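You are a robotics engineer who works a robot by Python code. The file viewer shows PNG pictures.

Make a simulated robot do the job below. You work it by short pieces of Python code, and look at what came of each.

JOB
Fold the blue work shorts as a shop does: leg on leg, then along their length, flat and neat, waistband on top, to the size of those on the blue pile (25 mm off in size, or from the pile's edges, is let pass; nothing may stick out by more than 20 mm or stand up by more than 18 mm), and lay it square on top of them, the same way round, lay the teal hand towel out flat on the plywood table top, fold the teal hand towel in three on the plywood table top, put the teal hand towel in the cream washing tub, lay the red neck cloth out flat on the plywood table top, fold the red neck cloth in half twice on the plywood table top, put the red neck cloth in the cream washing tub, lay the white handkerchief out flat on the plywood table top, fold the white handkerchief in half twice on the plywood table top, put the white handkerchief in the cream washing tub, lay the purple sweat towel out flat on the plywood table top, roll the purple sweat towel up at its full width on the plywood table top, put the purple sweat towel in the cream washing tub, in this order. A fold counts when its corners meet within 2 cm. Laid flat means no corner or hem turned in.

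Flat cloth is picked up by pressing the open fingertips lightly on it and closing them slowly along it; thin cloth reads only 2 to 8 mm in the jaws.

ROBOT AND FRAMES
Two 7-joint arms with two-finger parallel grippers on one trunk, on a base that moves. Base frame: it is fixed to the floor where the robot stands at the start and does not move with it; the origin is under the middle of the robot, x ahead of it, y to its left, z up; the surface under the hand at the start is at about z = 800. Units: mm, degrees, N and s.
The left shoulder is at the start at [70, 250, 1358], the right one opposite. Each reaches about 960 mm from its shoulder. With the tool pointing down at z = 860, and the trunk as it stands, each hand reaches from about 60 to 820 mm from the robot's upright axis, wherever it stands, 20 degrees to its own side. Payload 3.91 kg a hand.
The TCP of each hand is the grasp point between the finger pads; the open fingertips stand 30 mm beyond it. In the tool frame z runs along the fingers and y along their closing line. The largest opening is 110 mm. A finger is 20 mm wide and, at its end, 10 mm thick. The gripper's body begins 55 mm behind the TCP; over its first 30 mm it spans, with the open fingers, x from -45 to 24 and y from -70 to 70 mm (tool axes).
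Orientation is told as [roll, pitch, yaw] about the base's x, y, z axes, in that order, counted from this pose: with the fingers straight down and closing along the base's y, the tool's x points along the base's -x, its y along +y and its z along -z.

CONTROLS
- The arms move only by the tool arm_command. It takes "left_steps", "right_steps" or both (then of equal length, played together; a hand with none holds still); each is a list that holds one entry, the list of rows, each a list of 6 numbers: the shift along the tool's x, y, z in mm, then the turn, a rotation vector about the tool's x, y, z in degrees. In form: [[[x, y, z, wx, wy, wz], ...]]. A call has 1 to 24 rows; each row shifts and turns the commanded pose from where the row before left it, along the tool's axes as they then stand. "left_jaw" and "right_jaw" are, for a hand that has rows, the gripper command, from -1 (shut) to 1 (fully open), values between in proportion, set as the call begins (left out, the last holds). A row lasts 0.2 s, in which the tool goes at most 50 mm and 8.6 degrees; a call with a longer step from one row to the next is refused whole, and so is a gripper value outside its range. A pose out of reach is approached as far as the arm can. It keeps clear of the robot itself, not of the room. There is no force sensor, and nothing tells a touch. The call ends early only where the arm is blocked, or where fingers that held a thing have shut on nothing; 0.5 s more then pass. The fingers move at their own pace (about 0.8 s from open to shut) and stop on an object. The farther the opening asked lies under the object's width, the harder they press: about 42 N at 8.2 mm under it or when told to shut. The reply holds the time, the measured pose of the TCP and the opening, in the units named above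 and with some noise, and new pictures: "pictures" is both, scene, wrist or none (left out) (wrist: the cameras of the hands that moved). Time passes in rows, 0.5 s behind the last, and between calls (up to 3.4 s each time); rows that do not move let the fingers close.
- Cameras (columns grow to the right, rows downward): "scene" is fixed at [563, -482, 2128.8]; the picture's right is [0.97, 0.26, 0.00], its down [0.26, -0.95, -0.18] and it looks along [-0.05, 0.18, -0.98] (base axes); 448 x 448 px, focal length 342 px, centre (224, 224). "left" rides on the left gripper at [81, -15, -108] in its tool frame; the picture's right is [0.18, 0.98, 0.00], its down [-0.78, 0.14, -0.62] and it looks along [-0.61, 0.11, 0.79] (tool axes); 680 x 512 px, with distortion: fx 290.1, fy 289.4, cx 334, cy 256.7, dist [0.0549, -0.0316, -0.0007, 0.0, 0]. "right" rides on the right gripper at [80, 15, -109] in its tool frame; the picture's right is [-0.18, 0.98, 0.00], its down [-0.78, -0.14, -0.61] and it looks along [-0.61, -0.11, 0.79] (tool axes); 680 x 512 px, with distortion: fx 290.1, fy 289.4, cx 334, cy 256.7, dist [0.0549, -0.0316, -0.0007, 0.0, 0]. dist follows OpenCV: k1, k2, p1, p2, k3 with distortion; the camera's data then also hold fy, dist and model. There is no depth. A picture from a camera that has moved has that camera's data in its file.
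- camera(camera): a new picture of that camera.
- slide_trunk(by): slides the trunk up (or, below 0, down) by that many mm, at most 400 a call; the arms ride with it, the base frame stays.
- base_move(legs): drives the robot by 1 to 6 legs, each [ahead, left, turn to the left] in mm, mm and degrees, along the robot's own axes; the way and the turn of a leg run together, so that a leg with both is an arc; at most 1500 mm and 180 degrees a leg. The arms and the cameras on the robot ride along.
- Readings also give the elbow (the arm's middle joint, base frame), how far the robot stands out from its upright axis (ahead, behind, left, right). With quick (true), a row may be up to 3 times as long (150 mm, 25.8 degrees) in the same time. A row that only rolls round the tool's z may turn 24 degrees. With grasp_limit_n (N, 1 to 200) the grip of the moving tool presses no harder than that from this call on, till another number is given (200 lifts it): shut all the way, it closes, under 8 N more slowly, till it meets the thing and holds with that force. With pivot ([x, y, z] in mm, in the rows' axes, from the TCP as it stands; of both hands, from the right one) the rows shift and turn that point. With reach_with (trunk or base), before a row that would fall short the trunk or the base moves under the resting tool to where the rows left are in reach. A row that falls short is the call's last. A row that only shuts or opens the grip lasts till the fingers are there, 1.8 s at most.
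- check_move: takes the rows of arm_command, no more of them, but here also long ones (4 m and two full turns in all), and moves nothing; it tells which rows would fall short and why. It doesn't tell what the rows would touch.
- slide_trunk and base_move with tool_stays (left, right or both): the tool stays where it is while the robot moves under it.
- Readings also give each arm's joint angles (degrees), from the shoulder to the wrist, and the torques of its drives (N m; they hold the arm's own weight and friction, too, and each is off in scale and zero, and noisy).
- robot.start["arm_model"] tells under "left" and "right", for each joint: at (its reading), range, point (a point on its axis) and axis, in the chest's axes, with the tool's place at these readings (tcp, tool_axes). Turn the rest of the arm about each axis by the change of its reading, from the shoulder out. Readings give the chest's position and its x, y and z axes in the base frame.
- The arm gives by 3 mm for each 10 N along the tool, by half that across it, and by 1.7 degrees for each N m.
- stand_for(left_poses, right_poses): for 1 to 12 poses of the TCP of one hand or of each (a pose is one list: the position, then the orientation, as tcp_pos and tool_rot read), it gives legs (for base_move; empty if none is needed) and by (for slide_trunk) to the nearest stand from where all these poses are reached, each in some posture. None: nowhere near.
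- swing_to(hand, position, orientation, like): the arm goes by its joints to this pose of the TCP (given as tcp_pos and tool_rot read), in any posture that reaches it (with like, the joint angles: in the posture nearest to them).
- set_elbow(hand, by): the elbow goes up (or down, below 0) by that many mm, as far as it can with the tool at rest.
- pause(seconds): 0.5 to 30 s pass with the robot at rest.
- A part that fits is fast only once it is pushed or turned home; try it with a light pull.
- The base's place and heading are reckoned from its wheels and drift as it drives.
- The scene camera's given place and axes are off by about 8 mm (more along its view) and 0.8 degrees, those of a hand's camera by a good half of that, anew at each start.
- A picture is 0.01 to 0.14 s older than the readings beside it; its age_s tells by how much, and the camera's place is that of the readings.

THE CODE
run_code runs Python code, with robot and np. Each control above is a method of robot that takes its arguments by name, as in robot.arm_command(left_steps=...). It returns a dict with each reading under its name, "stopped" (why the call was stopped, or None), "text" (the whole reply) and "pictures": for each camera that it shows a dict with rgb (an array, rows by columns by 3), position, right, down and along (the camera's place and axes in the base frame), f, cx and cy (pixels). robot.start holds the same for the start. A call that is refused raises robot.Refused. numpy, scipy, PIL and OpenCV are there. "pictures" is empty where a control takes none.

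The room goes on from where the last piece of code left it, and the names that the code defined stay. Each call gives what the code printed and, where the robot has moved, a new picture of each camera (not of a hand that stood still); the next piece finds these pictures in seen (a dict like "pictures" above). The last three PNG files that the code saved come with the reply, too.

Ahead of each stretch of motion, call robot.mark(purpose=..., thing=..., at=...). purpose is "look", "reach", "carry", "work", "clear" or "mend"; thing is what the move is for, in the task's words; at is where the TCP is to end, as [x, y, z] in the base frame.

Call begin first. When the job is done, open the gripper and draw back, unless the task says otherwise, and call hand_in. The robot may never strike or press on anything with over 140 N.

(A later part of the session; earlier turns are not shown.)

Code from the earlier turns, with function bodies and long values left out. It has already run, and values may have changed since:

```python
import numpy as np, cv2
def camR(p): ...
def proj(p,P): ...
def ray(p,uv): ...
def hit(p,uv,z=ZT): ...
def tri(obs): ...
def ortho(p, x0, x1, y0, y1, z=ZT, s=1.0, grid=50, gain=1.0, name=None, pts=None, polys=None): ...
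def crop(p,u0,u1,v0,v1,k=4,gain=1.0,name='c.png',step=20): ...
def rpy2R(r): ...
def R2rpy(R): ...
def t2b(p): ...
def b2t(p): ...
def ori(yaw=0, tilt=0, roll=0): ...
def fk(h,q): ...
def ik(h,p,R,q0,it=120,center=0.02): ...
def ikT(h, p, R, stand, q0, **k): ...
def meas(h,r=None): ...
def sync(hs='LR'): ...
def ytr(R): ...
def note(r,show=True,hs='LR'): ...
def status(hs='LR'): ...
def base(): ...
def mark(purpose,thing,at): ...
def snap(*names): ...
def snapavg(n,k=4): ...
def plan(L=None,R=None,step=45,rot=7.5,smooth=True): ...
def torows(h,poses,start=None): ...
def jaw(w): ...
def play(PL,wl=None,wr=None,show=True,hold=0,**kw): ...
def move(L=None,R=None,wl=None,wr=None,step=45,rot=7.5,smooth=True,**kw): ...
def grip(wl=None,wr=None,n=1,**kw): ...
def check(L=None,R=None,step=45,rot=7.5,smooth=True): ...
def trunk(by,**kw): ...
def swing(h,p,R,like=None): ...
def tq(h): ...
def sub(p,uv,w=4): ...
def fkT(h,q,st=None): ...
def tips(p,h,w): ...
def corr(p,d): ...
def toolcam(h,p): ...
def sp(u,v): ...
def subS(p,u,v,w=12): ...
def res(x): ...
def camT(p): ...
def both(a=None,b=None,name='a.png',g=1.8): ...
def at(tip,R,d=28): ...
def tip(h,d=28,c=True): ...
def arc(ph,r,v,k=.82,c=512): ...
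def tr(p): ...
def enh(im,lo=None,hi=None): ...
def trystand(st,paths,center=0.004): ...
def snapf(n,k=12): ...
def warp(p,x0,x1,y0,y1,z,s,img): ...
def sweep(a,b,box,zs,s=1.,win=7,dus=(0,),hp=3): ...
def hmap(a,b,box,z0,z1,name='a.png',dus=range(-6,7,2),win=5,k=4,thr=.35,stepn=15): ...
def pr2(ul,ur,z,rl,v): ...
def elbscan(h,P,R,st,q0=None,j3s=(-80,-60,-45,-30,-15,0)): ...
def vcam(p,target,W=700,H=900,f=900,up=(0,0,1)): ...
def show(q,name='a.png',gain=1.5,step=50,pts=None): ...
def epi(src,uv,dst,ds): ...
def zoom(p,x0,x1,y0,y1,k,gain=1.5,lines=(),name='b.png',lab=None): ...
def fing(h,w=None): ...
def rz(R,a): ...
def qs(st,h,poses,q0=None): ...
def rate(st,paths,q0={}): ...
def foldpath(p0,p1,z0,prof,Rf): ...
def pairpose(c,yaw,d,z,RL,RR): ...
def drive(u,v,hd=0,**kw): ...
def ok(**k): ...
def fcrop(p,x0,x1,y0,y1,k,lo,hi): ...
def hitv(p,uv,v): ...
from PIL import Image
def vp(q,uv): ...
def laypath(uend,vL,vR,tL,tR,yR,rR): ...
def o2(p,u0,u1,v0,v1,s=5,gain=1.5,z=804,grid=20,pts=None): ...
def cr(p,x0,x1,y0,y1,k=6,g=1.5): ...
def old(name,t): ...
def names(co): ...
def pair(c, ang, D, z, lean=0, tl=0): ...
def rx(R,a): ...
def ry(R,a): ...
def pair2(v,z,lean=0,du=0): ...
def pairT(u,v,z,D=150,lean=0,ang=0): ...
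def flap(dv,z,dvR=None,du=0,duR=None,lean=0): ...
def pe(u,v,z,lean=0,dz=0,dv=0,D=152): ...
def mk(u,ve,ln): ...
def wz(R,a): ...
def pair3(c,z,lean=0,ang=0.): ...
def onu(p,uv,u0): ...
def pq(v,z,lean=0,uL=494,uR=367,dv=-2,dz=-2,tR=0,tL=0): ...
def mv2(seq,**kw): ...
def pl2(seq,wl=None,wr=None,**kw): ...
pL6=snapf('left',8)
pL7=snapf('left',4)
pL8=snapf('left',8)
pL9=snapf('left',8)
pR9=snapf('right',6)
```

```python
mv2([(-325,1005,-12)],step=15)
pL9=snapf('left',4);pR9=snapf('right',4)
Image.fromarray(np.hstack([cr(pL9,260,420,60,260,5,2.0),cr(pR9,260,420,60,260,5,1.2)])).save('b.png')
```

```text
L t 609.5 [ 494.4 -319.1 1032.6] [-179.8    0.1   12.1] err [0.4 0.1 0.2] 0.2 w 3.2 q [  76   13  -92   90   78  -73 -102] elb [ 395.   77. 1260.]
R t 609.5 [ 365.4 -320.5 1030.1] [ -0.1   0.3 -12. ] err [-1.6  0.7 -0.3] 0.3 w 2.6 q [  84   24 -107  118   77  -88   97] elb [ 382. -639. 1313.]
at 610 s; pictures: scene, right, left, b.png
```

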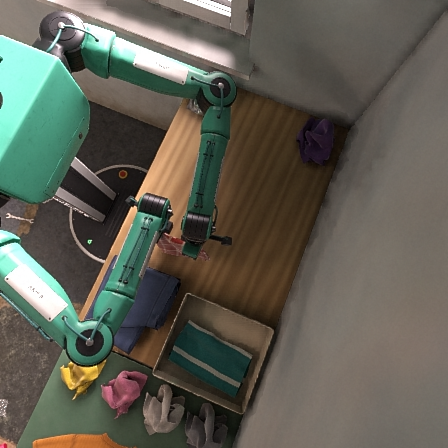

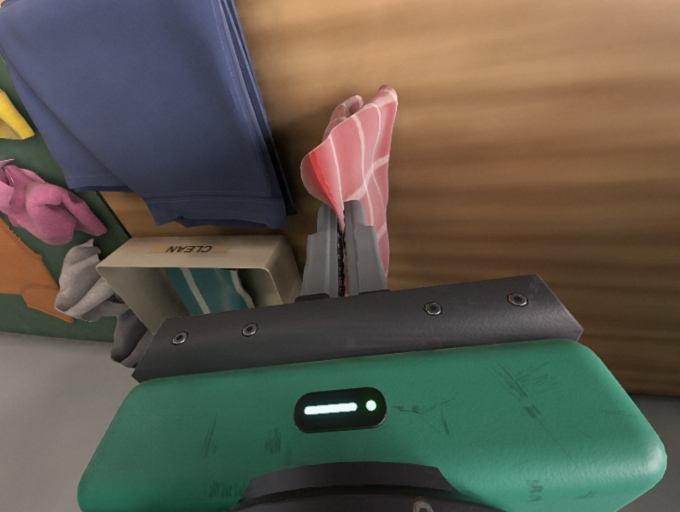

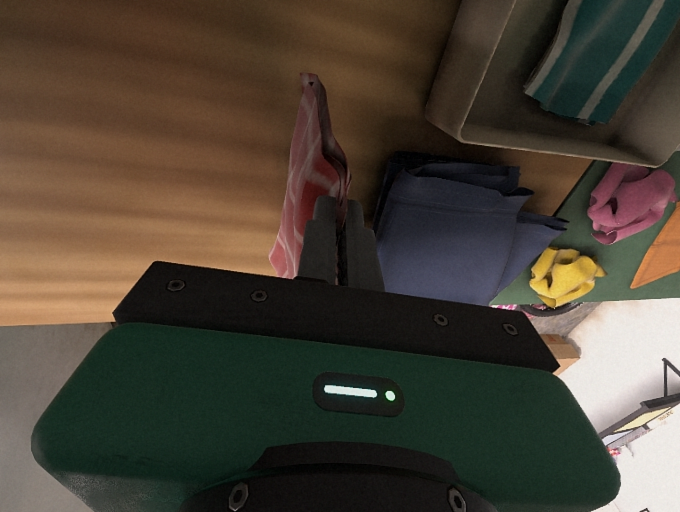

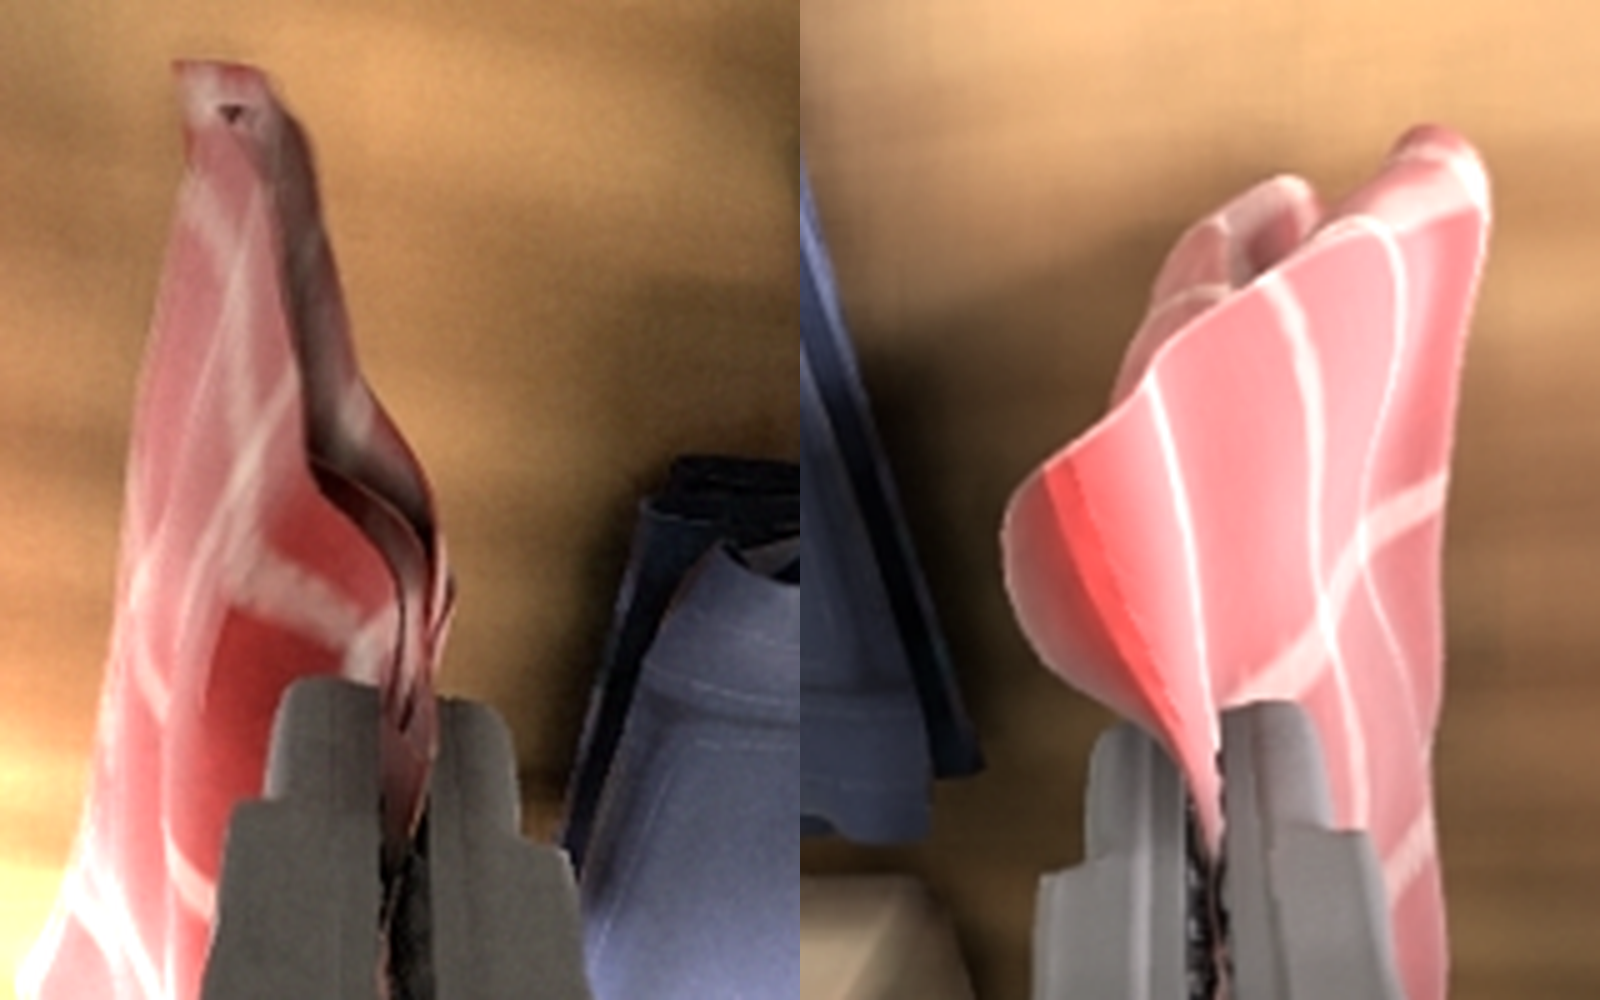

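```python
seq=[(-372,1004,-12),(-350,993,-13),(-260,968,-18),(-228,946,-20),(-195,908,-22)]
P_=[pq(*s) for s in seq+[(-110,825,-25)]]
print(ok(L=[p[0] for p in P_],R=[p[1] for p in P_]))
mark('work','red neck cloth',pq(*seq[-1])[0][0])
mv2(seq,step=18)
pL8=snapf('left',8);pR8=snapf('right',6)
a=o2(pL8,420,570,-350,-170,s=6,gain=1.7,z=805)
```

```text
9 rows: every row is in reach
True
L t 614.3 [ 494.2 -185.   935.2] [179.9  -0.1  22.1] err [ 0.2 -0.5  1.2] 0.2 w 3.2 q [  65   32  -93   95   77  -56 -118] elb [ 327.  204. 1210.]
R t 614.3 [ 365.8 -185.3  931.8] [ -0.3   0.2 -22.2] err [-1.2  1.2 -0.2] 0.3 w 2.6 q [  74   -2 -112   90   76  -92   98] elb [ 393. -459. 1243.]
at 614 s; pictures: scene, right, left, a.png
```

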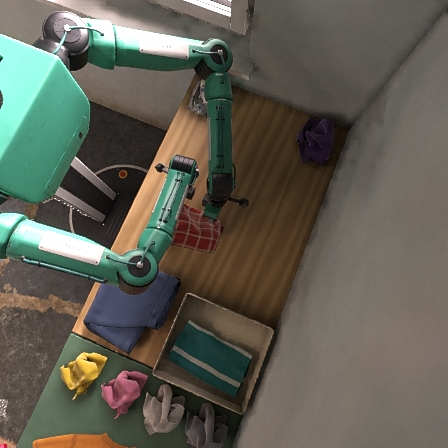

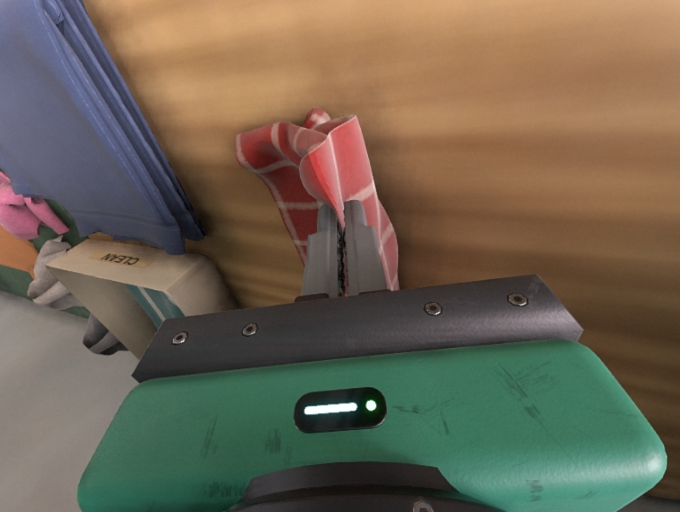

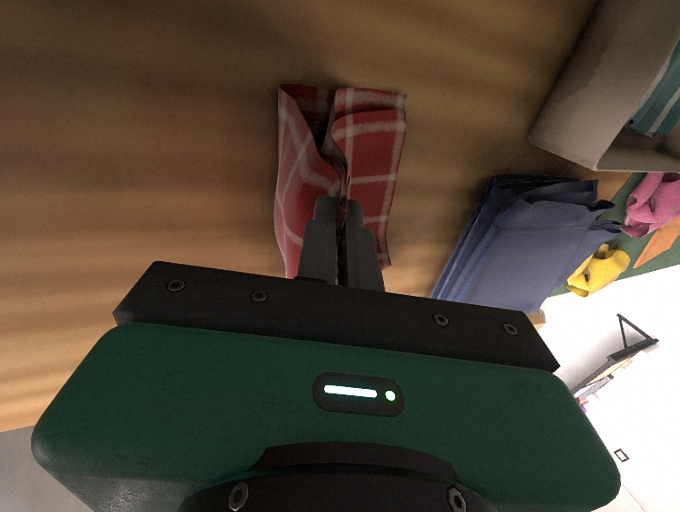

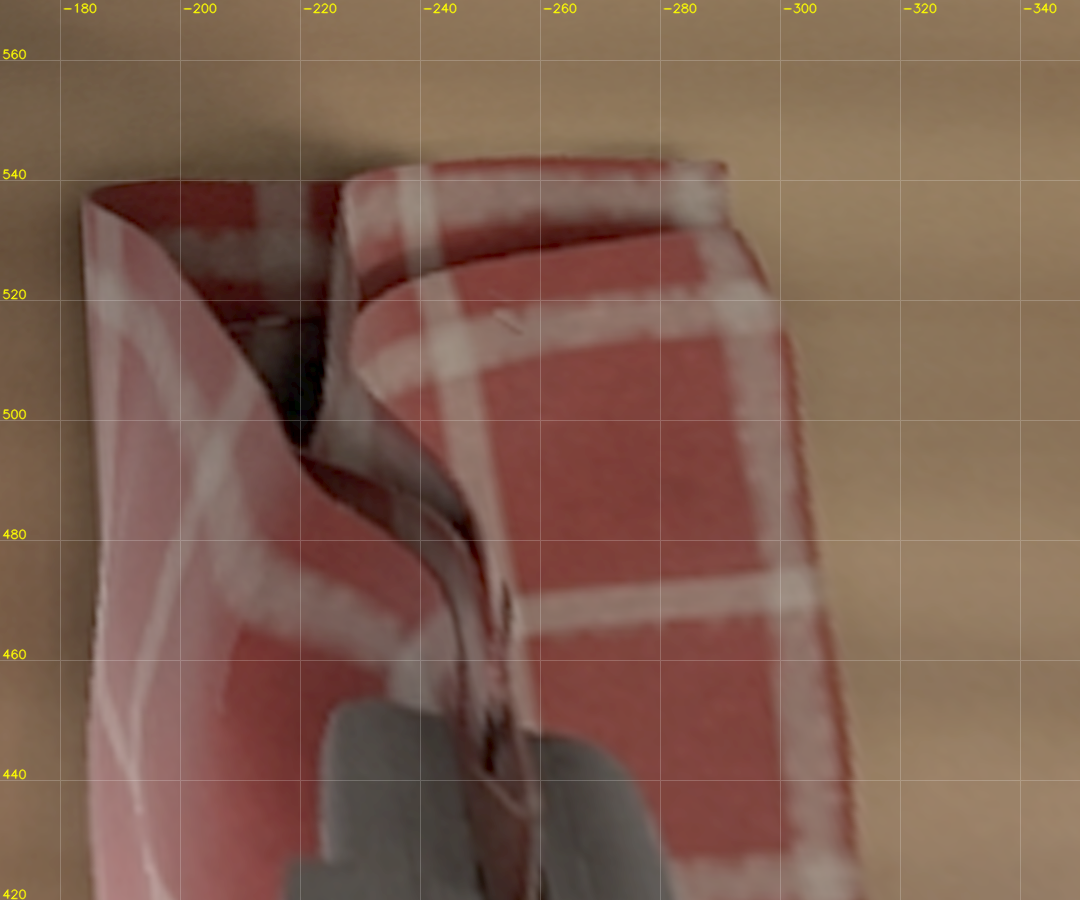

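```python
seq=[(-170,960,-12),(-125,1000,0),(-140,986,5),(-178,960,15),(-228,905,30),(-277,850,42),(-308,818,48)]
P_=[pq(*s) for s in seq]
print(ok(L=[p[0] for p in P_],R=[p[1] for p in P_]))
mark('work','red neck cloth',pq(*seq[-1])[0][0])
mv2(seq,step=22)
pL8=snapf('left',8);pR8=snapf('right',6)
a=o2(pL8,420,570,-330,-110,s=6,gain=1.7,z=805)
```

```text
10 rows: left hand would fall short: row 10 (row 10: the arm would meet the robot's body; short by 36.0 mm and 5.0 degrees; the last pose is in reach with the trunk moved by -400.0 mm; with reach_with the robot looks for a place from which the rows are in reach)
False
t: 619.0
left_tcp_pos: [450.3, -366.8, 862.8]
left_tool_rot: [-43.4, 0.1, 172.6]
left_width: 3.2
left_joint angles: [63.8, -20.2, -116.7, 38.5, 69.8, -100.8, -111.3]
left_joint torques: [20.81, -6.46, 5.94, -1.03, -0.32, -0.9, 0.12]
left_elbow: [316.9, -191.9, 1186.1]
left hand out of reach, approached as far as the arm can: row 18 (row 18: the arm would meet the robot's body; short by 14.0 mm and 2.0 degrees)
right_tcp_pos: [321.9, -361.4, 849.1]
right_tool_rot: [45.0, 0.0, -7.6]
right_width: 2.6
right_joint angles: [56.8, 42.2, -107.8, 102.7, 86.1, -18.8, 46.8]
right_joint torques: [24.08, 3
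L t 619.0 [ 494.3 -304.9  862.8] [-179.8   -0.1  -43.4] err [ 0.3 23.9 26.1] 4.6 w 3.2 q [  64  -20 -117   38   70 -101 -111] elb [ 339. -149. 1186.]
R t 619.0 [ 366.3 -316.3  849.1] [-0.1  0.  45. ] err [-0.7 14.5 14.4] 3.0 w 2.6 q [  57   42 -108  103   86  -19   47] elb [ 265. -748. 1182.]
Traceback (most recent call last):
  File "code265", line 5, in <module>
    mv2(seq,step=22)
    ~~~^^^^^^^^^^^^^
  File "code257", line 4, in mv2
    P_=[pq(*s) for s in seq]; return move(L=[p[0] for p in P_],R=[p[1] for p in P_],**kw)
                                     ~~~~^^^^^^^^^^^^^^^^^^^^^^^^^^^^^^^^^^^^^^^^^^^^^^^^
RuntimeError: move fell short
at 619 s; pictures: scene, right, left
```

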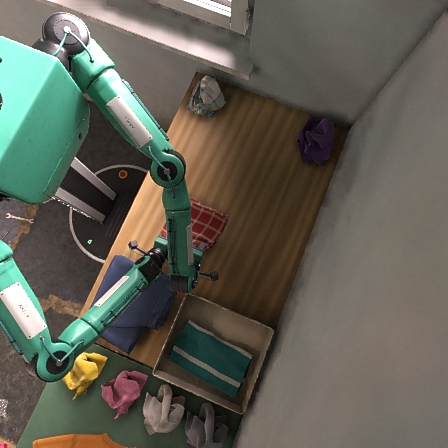

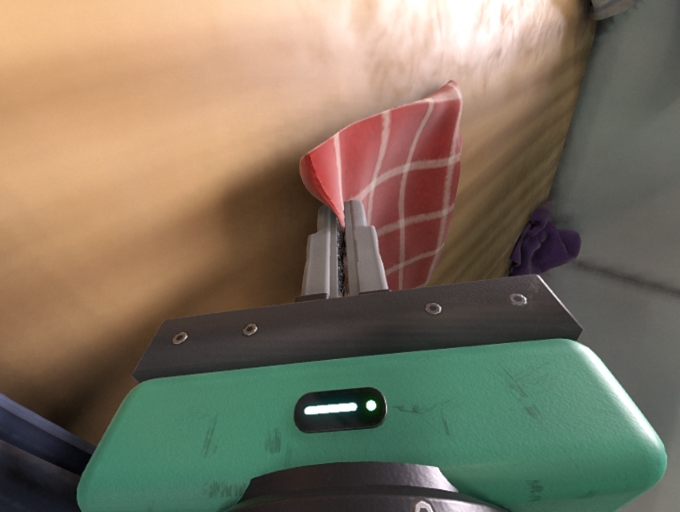

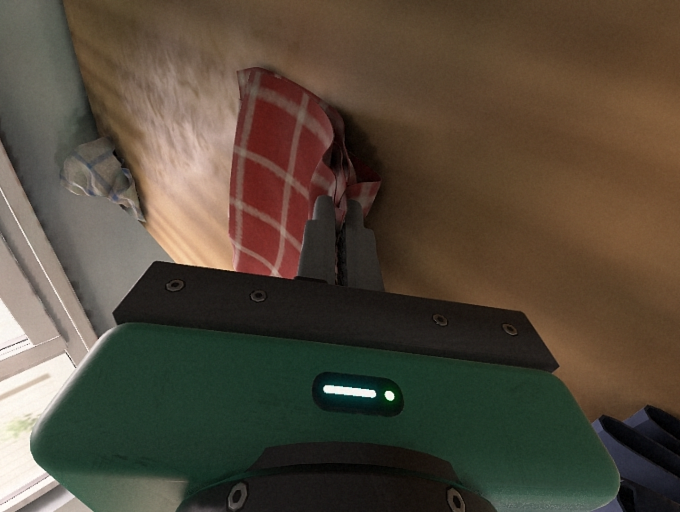

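```python
sync();status();print(tip('L'),tip('R'))
pL8=snapf('left',8);pR8=snapf('right',6)
Image.fromarray(np.hstack([cr(pL8,220,400,50,280,4,2.0),cr(pR8,290,470,50,280,4,1.2)])).save('b.png')
a=o2(pL8,420,570,-330,-110,s=5,gain=1.7,z=805)
```

```text
L t 619.0 [ 494.3 -304.9  862.8] [-179.8   -0.1  -43.4] err [0. 0. 0.] 0.0 w 3.2 q [  64  -20 -117   38   70 -101 -111] elb [ 339. -149. 1186.]
R t 619.0 [ 366.3 -316.3  849.1] [-0.1  0.  45. ] err [0. 0. 0.] 0.0 w 2.6 q [  57   42 -108  103   86  -19   47] elb [ 265. -748. 1182.]
[ 494.3 -285.6  842.5] [ 366.4 -296.5  829.3]
at 619 s; pictures: b.png, a.png
```

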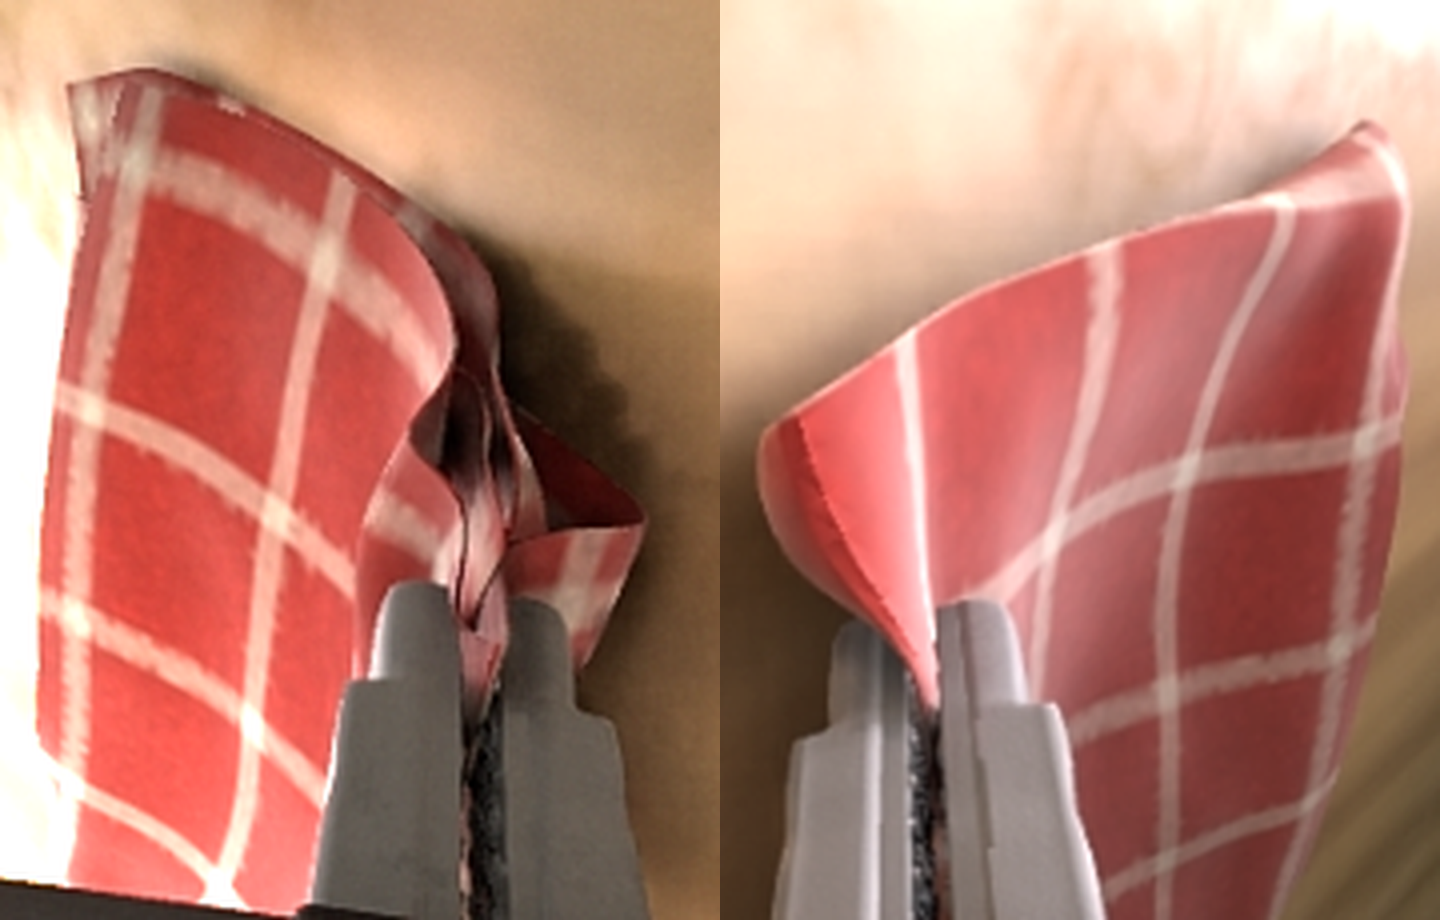

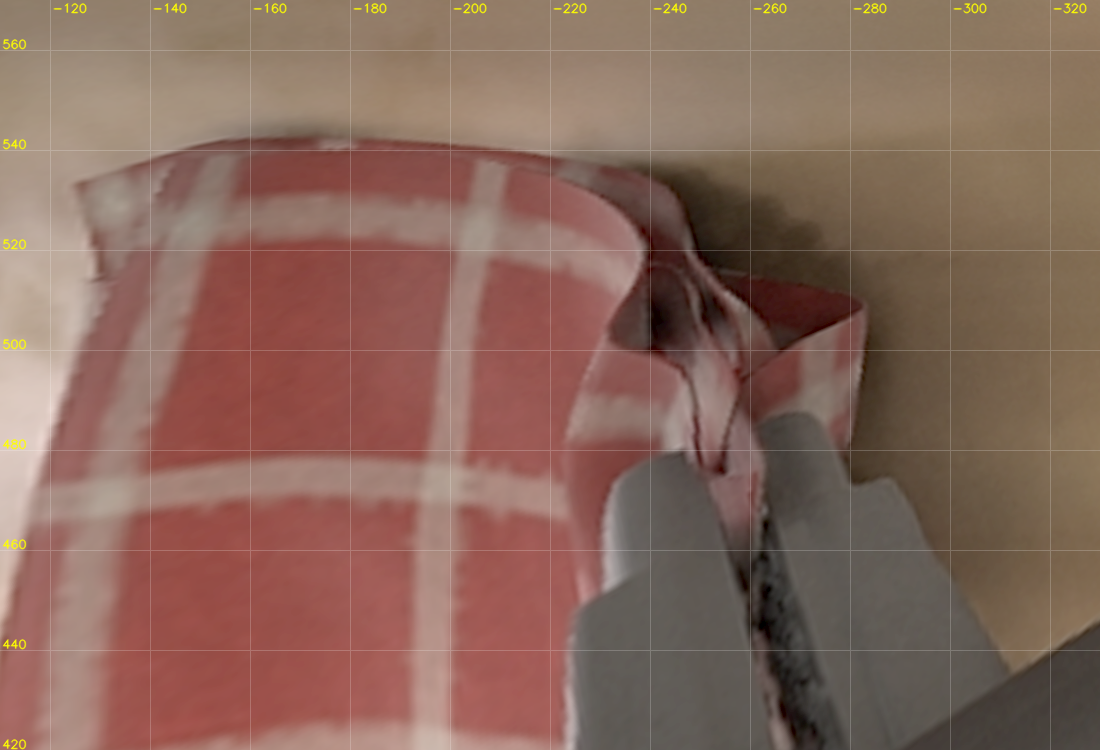

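```python
def ok2(seq):
    P_=[pq(*s) for s in seq]; return ok(L=[p[0] for p in P_],R=[p[1] for p in P_])
s1=[(-245,885,30),(-170,965,12),(-110,1000,3),(-35,1000,3)]
s2=[(-55,984,5),(-110,960,10),(-165,942,15)]
s3=[(-202,905,24),(-245,855,34),(-278,818,40)]
good=ok2(s1+s2+s3);print(good)
if good:
    mark('mend','red neck cloth',pq(*s2[-1])[0][0])
    mv2(s1,step=28)
    note(robot.pause(seconds=0.6),False)
    mv2(s2,step=16)
    pL8=snapf('left',8);pR8=snapf('right',6)
    Image.fromarray(np.hstack([cr(pL8,240,420,40,270,4,2.0),cr(pR8,290,470,40,270,4,1.2)])).save('b.png')
    a=o2(pL8,420,570,-230,-30,s=5,gain=1.7,z=805)
```

```text
16 rows: every row is in reach
True
L t 622.8 [ 493.8  -34.8 1028.2] [179.8  -0.   -3.1] err [-0.2  1.6  0.2] 0.2 w 3.2 q [  81   44  -99  106   78  -80 -116] elb [ 312.  268. 1305.]
R t 622.8 [ 365.9  -38.2 1026.6] [-0.1  0.3  3.1] err [-1.1  0.3  0.6] 0.3 w 2.6 q [ 78  -8 -99  88  77 -79  99] elb [ 395. -415. 1273.]
L t 626.7 [ 494.2 -171.7  969.2] [-179.9    0.1  -14.7] err [0.2 0.6 0.2] 0.3 w 3.2 q [  77   19 -103   92   73  -88 -103] elb [ 386.  118. 1266.]
R t 626.7 [ 366.6 -175.6  968.5] [-0.2  0.1 15.1] err [-0.4 -1.3  1.5] 0.2 w 2.6 q [  72   16 -103  108   66  -64   97] elb [ 379. -588. 1232.]
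at 627 s; pictures: scene, right, left, b.png, a.png
```

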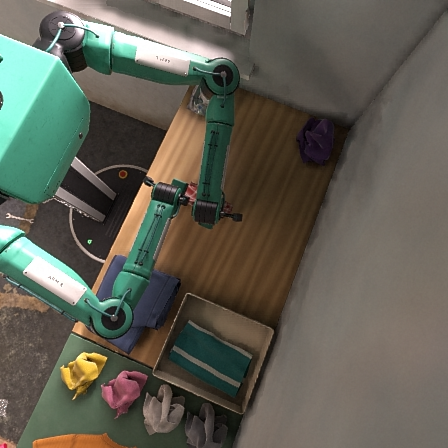

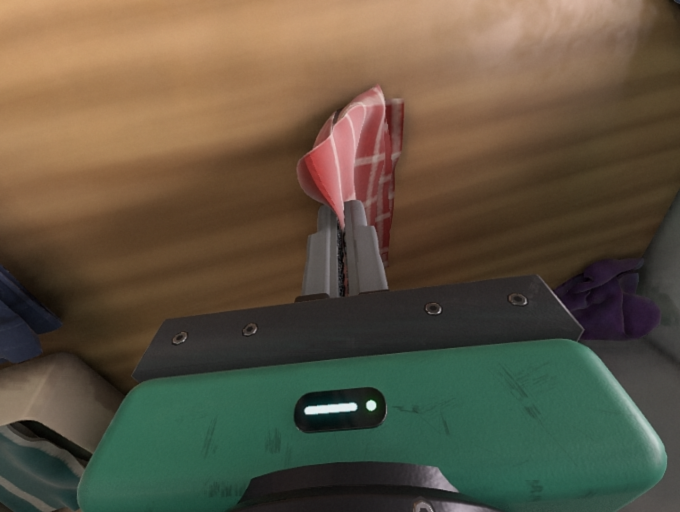

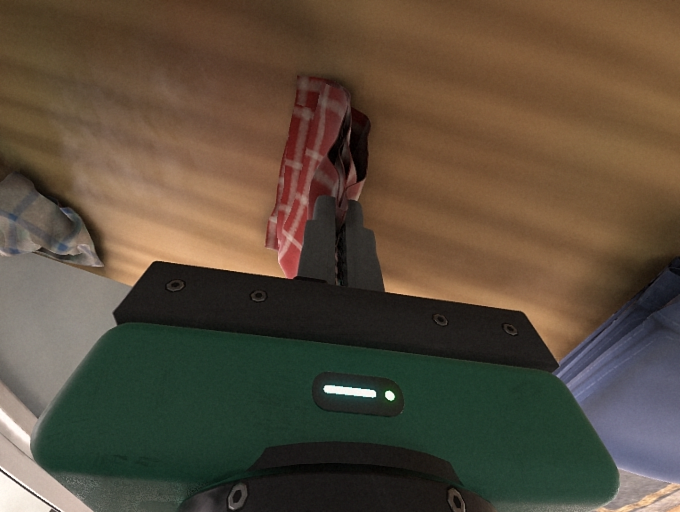

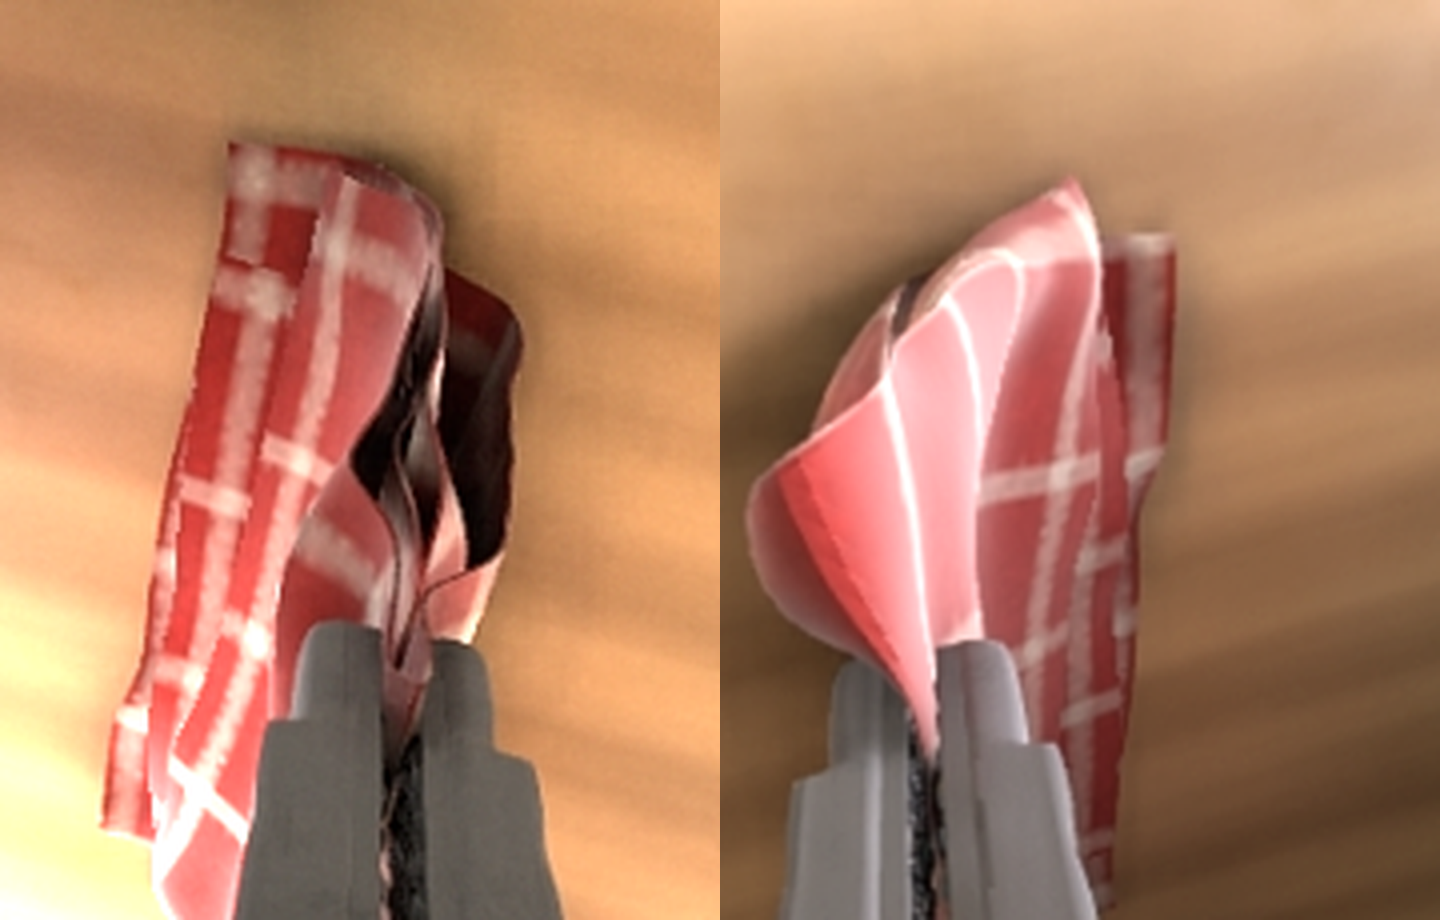

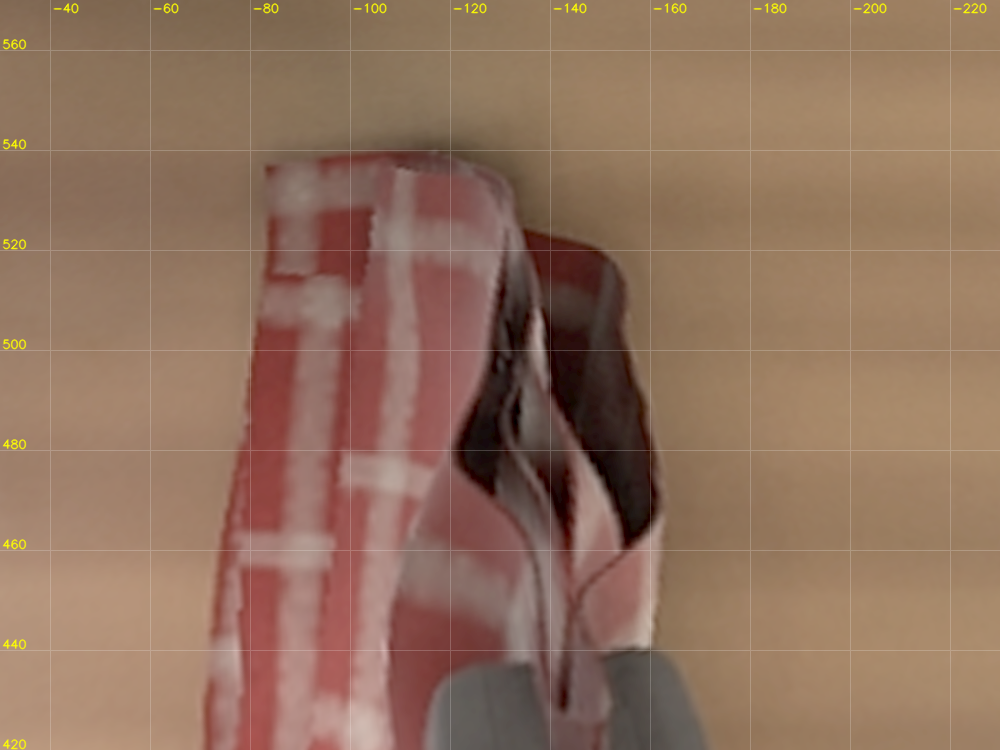

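```python
mark('work','red neck cloth',pq(*s3[-1])[0][0])
mv2(s3,step=18)
pL8=snapf('left',8);pR8=snapf('right',6)
Image.fromarray(np.hstack([cr(pL8,220,400,50,280,4,2.0),cr(pR8,290,470,50,280,4,1.2)])).save('b.png')
a=o2(pL8,420,570,-310,-90,s=5,gain=1.7,z=805)
```

```text
L t 630.0 [ 494.3 -295.1  839.1] [-179.9   -0.   -40. ] err [ 0.3  0.9 -0.3] 0.1 w 3.2 q [  62  -18 -116   40   69  -97 -111] elb [ 340. -135. 1175.]
R t 630.0 [ 367.3 -298.1  838.2] [ 0.2  0.1 40. ] err [ 0.3 -0.1  0.8] 0.1 w 2.6 q [  58   38 -110  102   72  -22   63] elb [ 285. -725. 1180.]
at 630 s; pictures: scene, right, left, b.png, a.png
```

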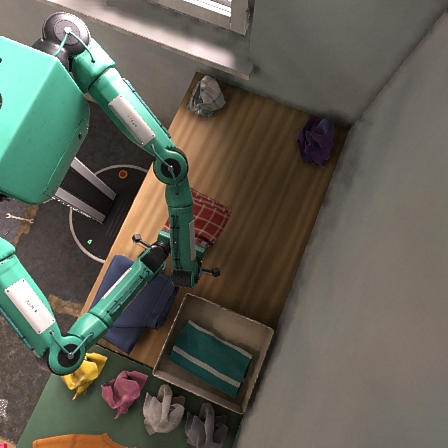

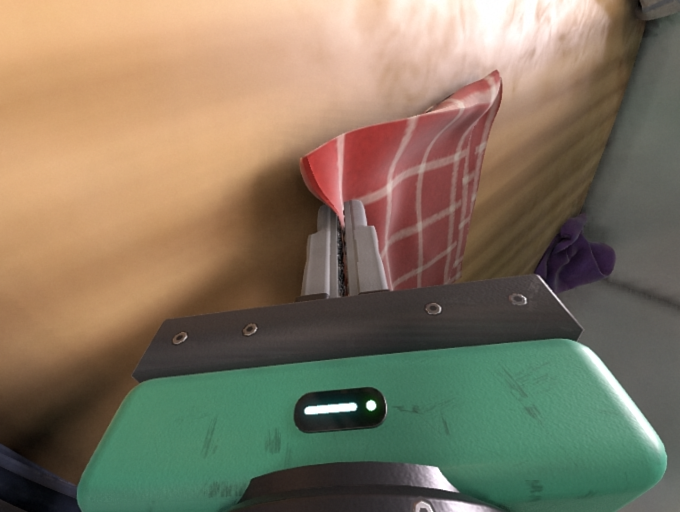

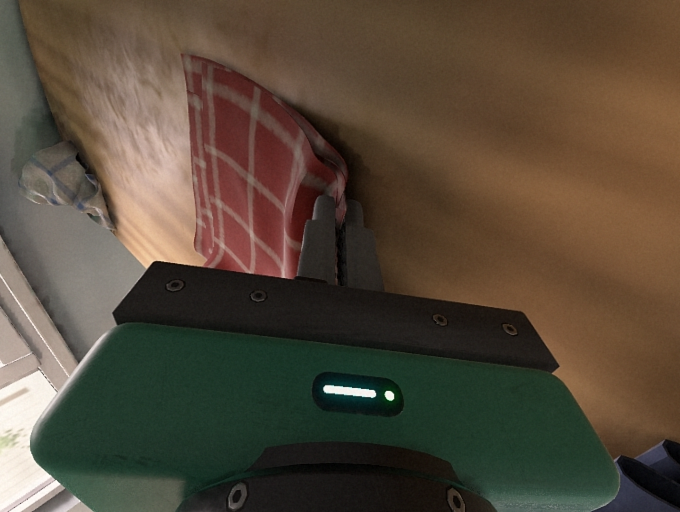

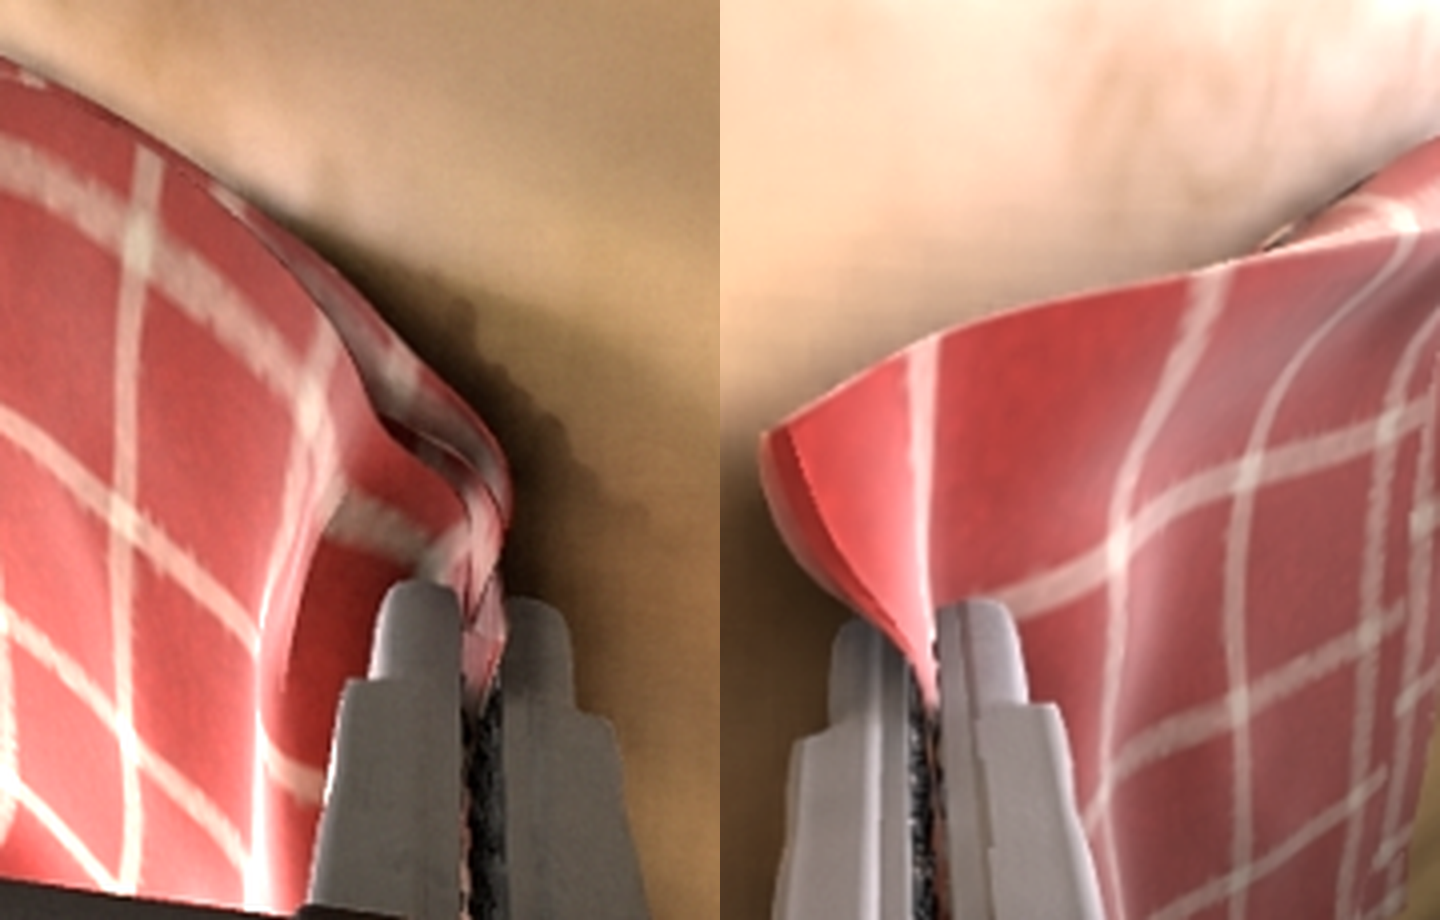

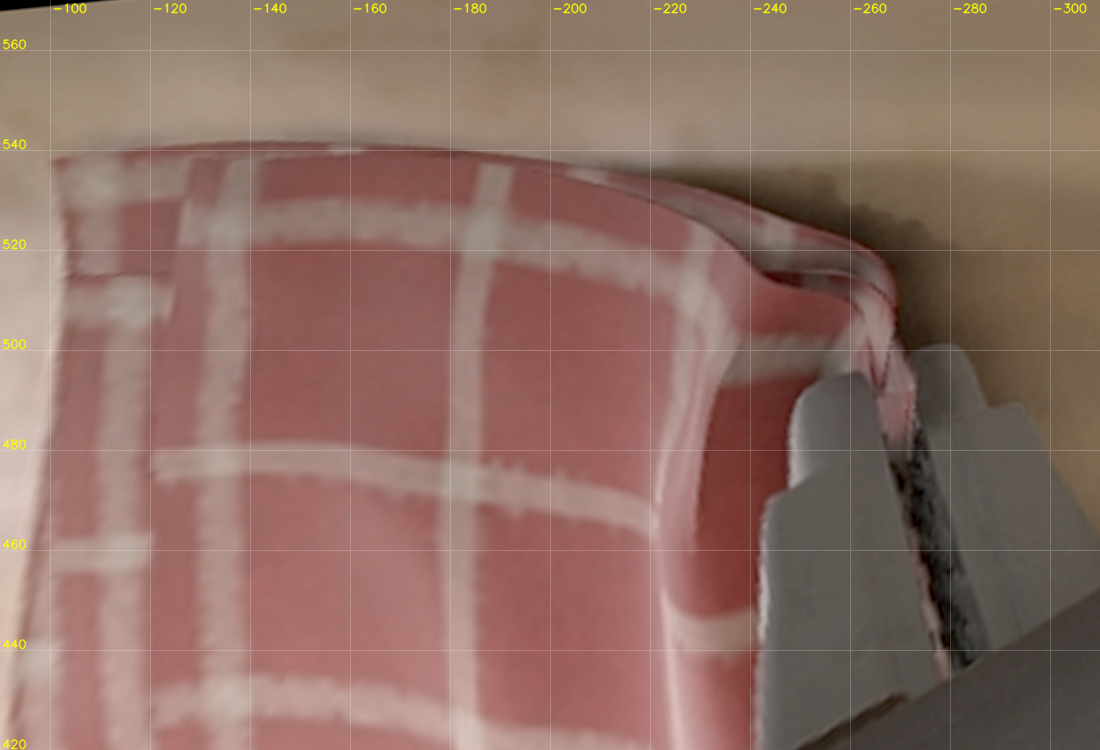

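```python
s4=[(-292,836,36),(-305,862,28),(-290,895,15),(-230,905,0)]
good=ok2(s4);print(good)
if good:
    mark('clear','red neck cloth',pq(*s4[-1])[0][0])
    grip(wl=24,wr=24,grasp_limit_n=200)
    mv2(s4,step=22)
    pL=snapf('left');pR=snapf('right')
    a=o2(pL,300,570,-340,-70,s=3,gain=1.6,z=806);b=o2(pR,300,570,-340,-70,s=3,gain=1.4,z=806)
    Image.fromarray(np.hstack([a,b])).save('a.png')
```

```text
6 rows: every row is in reach
True
L t 631.4 [ 494.  -295.6  840.1] [-179.8   -0.   -40.4] err [0.  0.4 0.7] 0.4 w 23.7 q [  62  -18 -116   39   69  -97 -111] elb [ 339. -137. 1175.]
R t 631.4 [ 367.1 -297.9  838.3] [ 0.2  0.1 40.1] err [0.1 0.1 0.9] 0.2 w 24.6 q [  59   38 -110  102   72  -22   63] elb [ 285. -725. 1180.]
L t 634.0 [ 494.4 -227.8  932.3] [-179.8    0.2    0. ] err [ 0.4  2.2 -0.7] 0.3 w 24.0 q [  71   18  -99   88   72  -75 -105] elb [ 377.  109. 1227.]
R t 634.0 [ 366.2 -230.9  932.2] [0.  0.4 0.2] err [-0.8  1.1  1.2] 0.4 w 24.6 q [  74   15 -109  106   67  -73   97] elb [ 383. -582. 1242.]
at 634 s; pictures: scene, right, left, a.png
```

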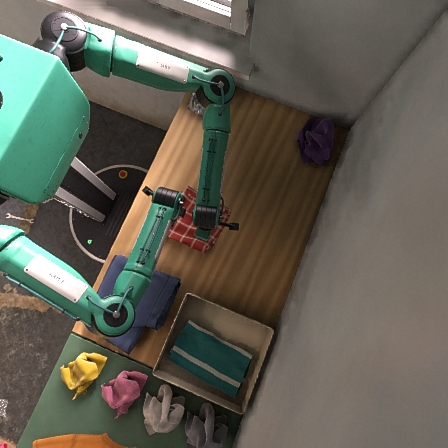

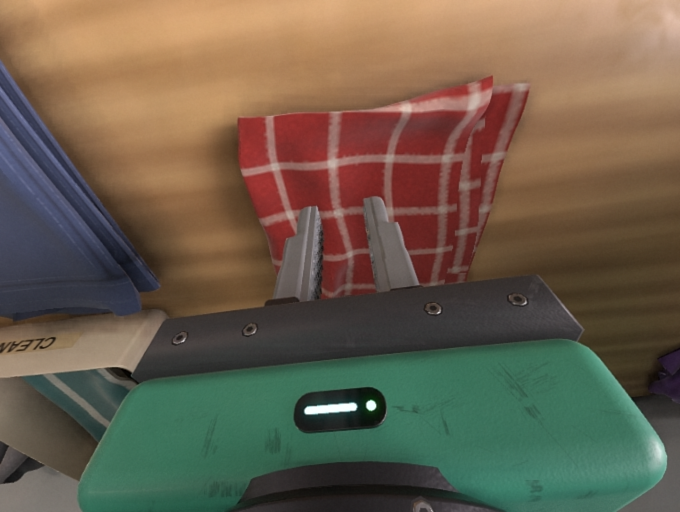

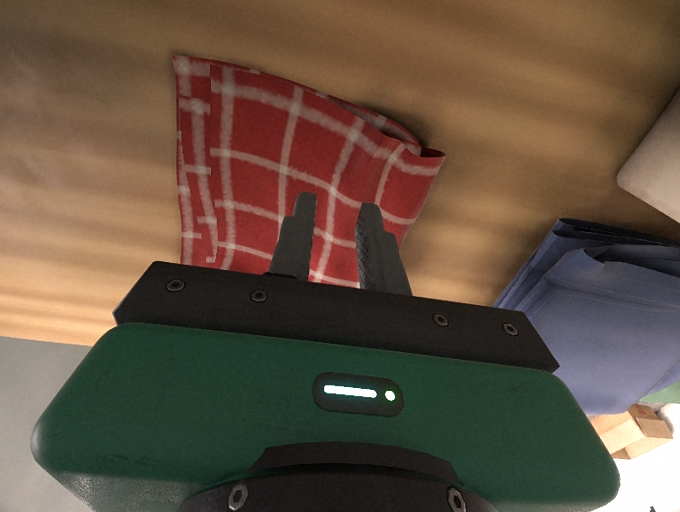

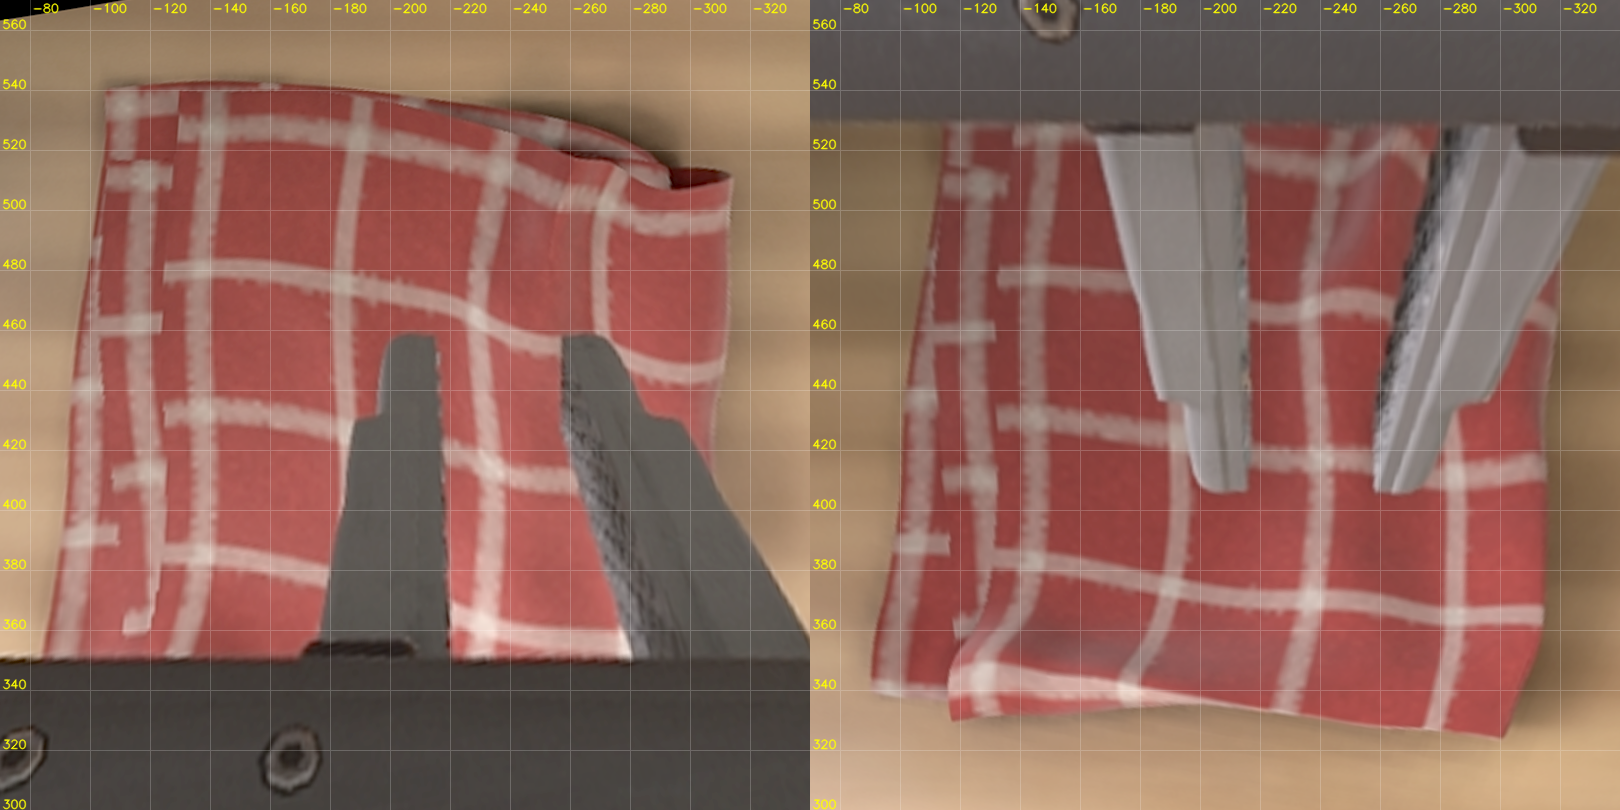

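```python
RLu=ori(-180,0,0);RRu=ori(0,0,0)
Lp=[at((488,-150,870),RLu),at((486,-113,826),RLu)];Rp=[at((374,-140,870),RRu),at((374,-101,826),RRu)]
good=ok(L=Lp,R=Rp)
if good:
    mark('reach','red neck cloth',Lp[-1][0])
    move(L=Lp,R=Rp,wl=0,wr=0,step=30)
    pL1=snapf('left',8);pR1=snapf('right',8)
    a=o2(pL1,440,560,-170,-70,s=6,gain=1.6,z=806,pts=[(486,-113)]);b=o2(pR1,310,430,-170,-70,s=6,gain=1.4,z=806,pts=[(374,-101)])
    Image.fromarray(np.hstack([a,b])).save('a.png')
```

```text
4 rows: every row is in reach
L t 636.4 [ 486.  -111.9  854.1] [-179.8    0.2    0. ] err [-0.   1.1  0.1] 0.3 w 0.0 q [  66   30 -103   89   67  -66 -113] elb [ 335.  188. 1206.]
R t 636.4 [ 374.1 -100.5  855.4] [0.  0.3 0.1] err [0.1 0.5 1.4] 0.3 w 0.0 q [  65   -4 -110   80   66  -70   93] elb [ 368. -448. 1182.]
at 636 s; pictures: scene, right, left, a.png
```

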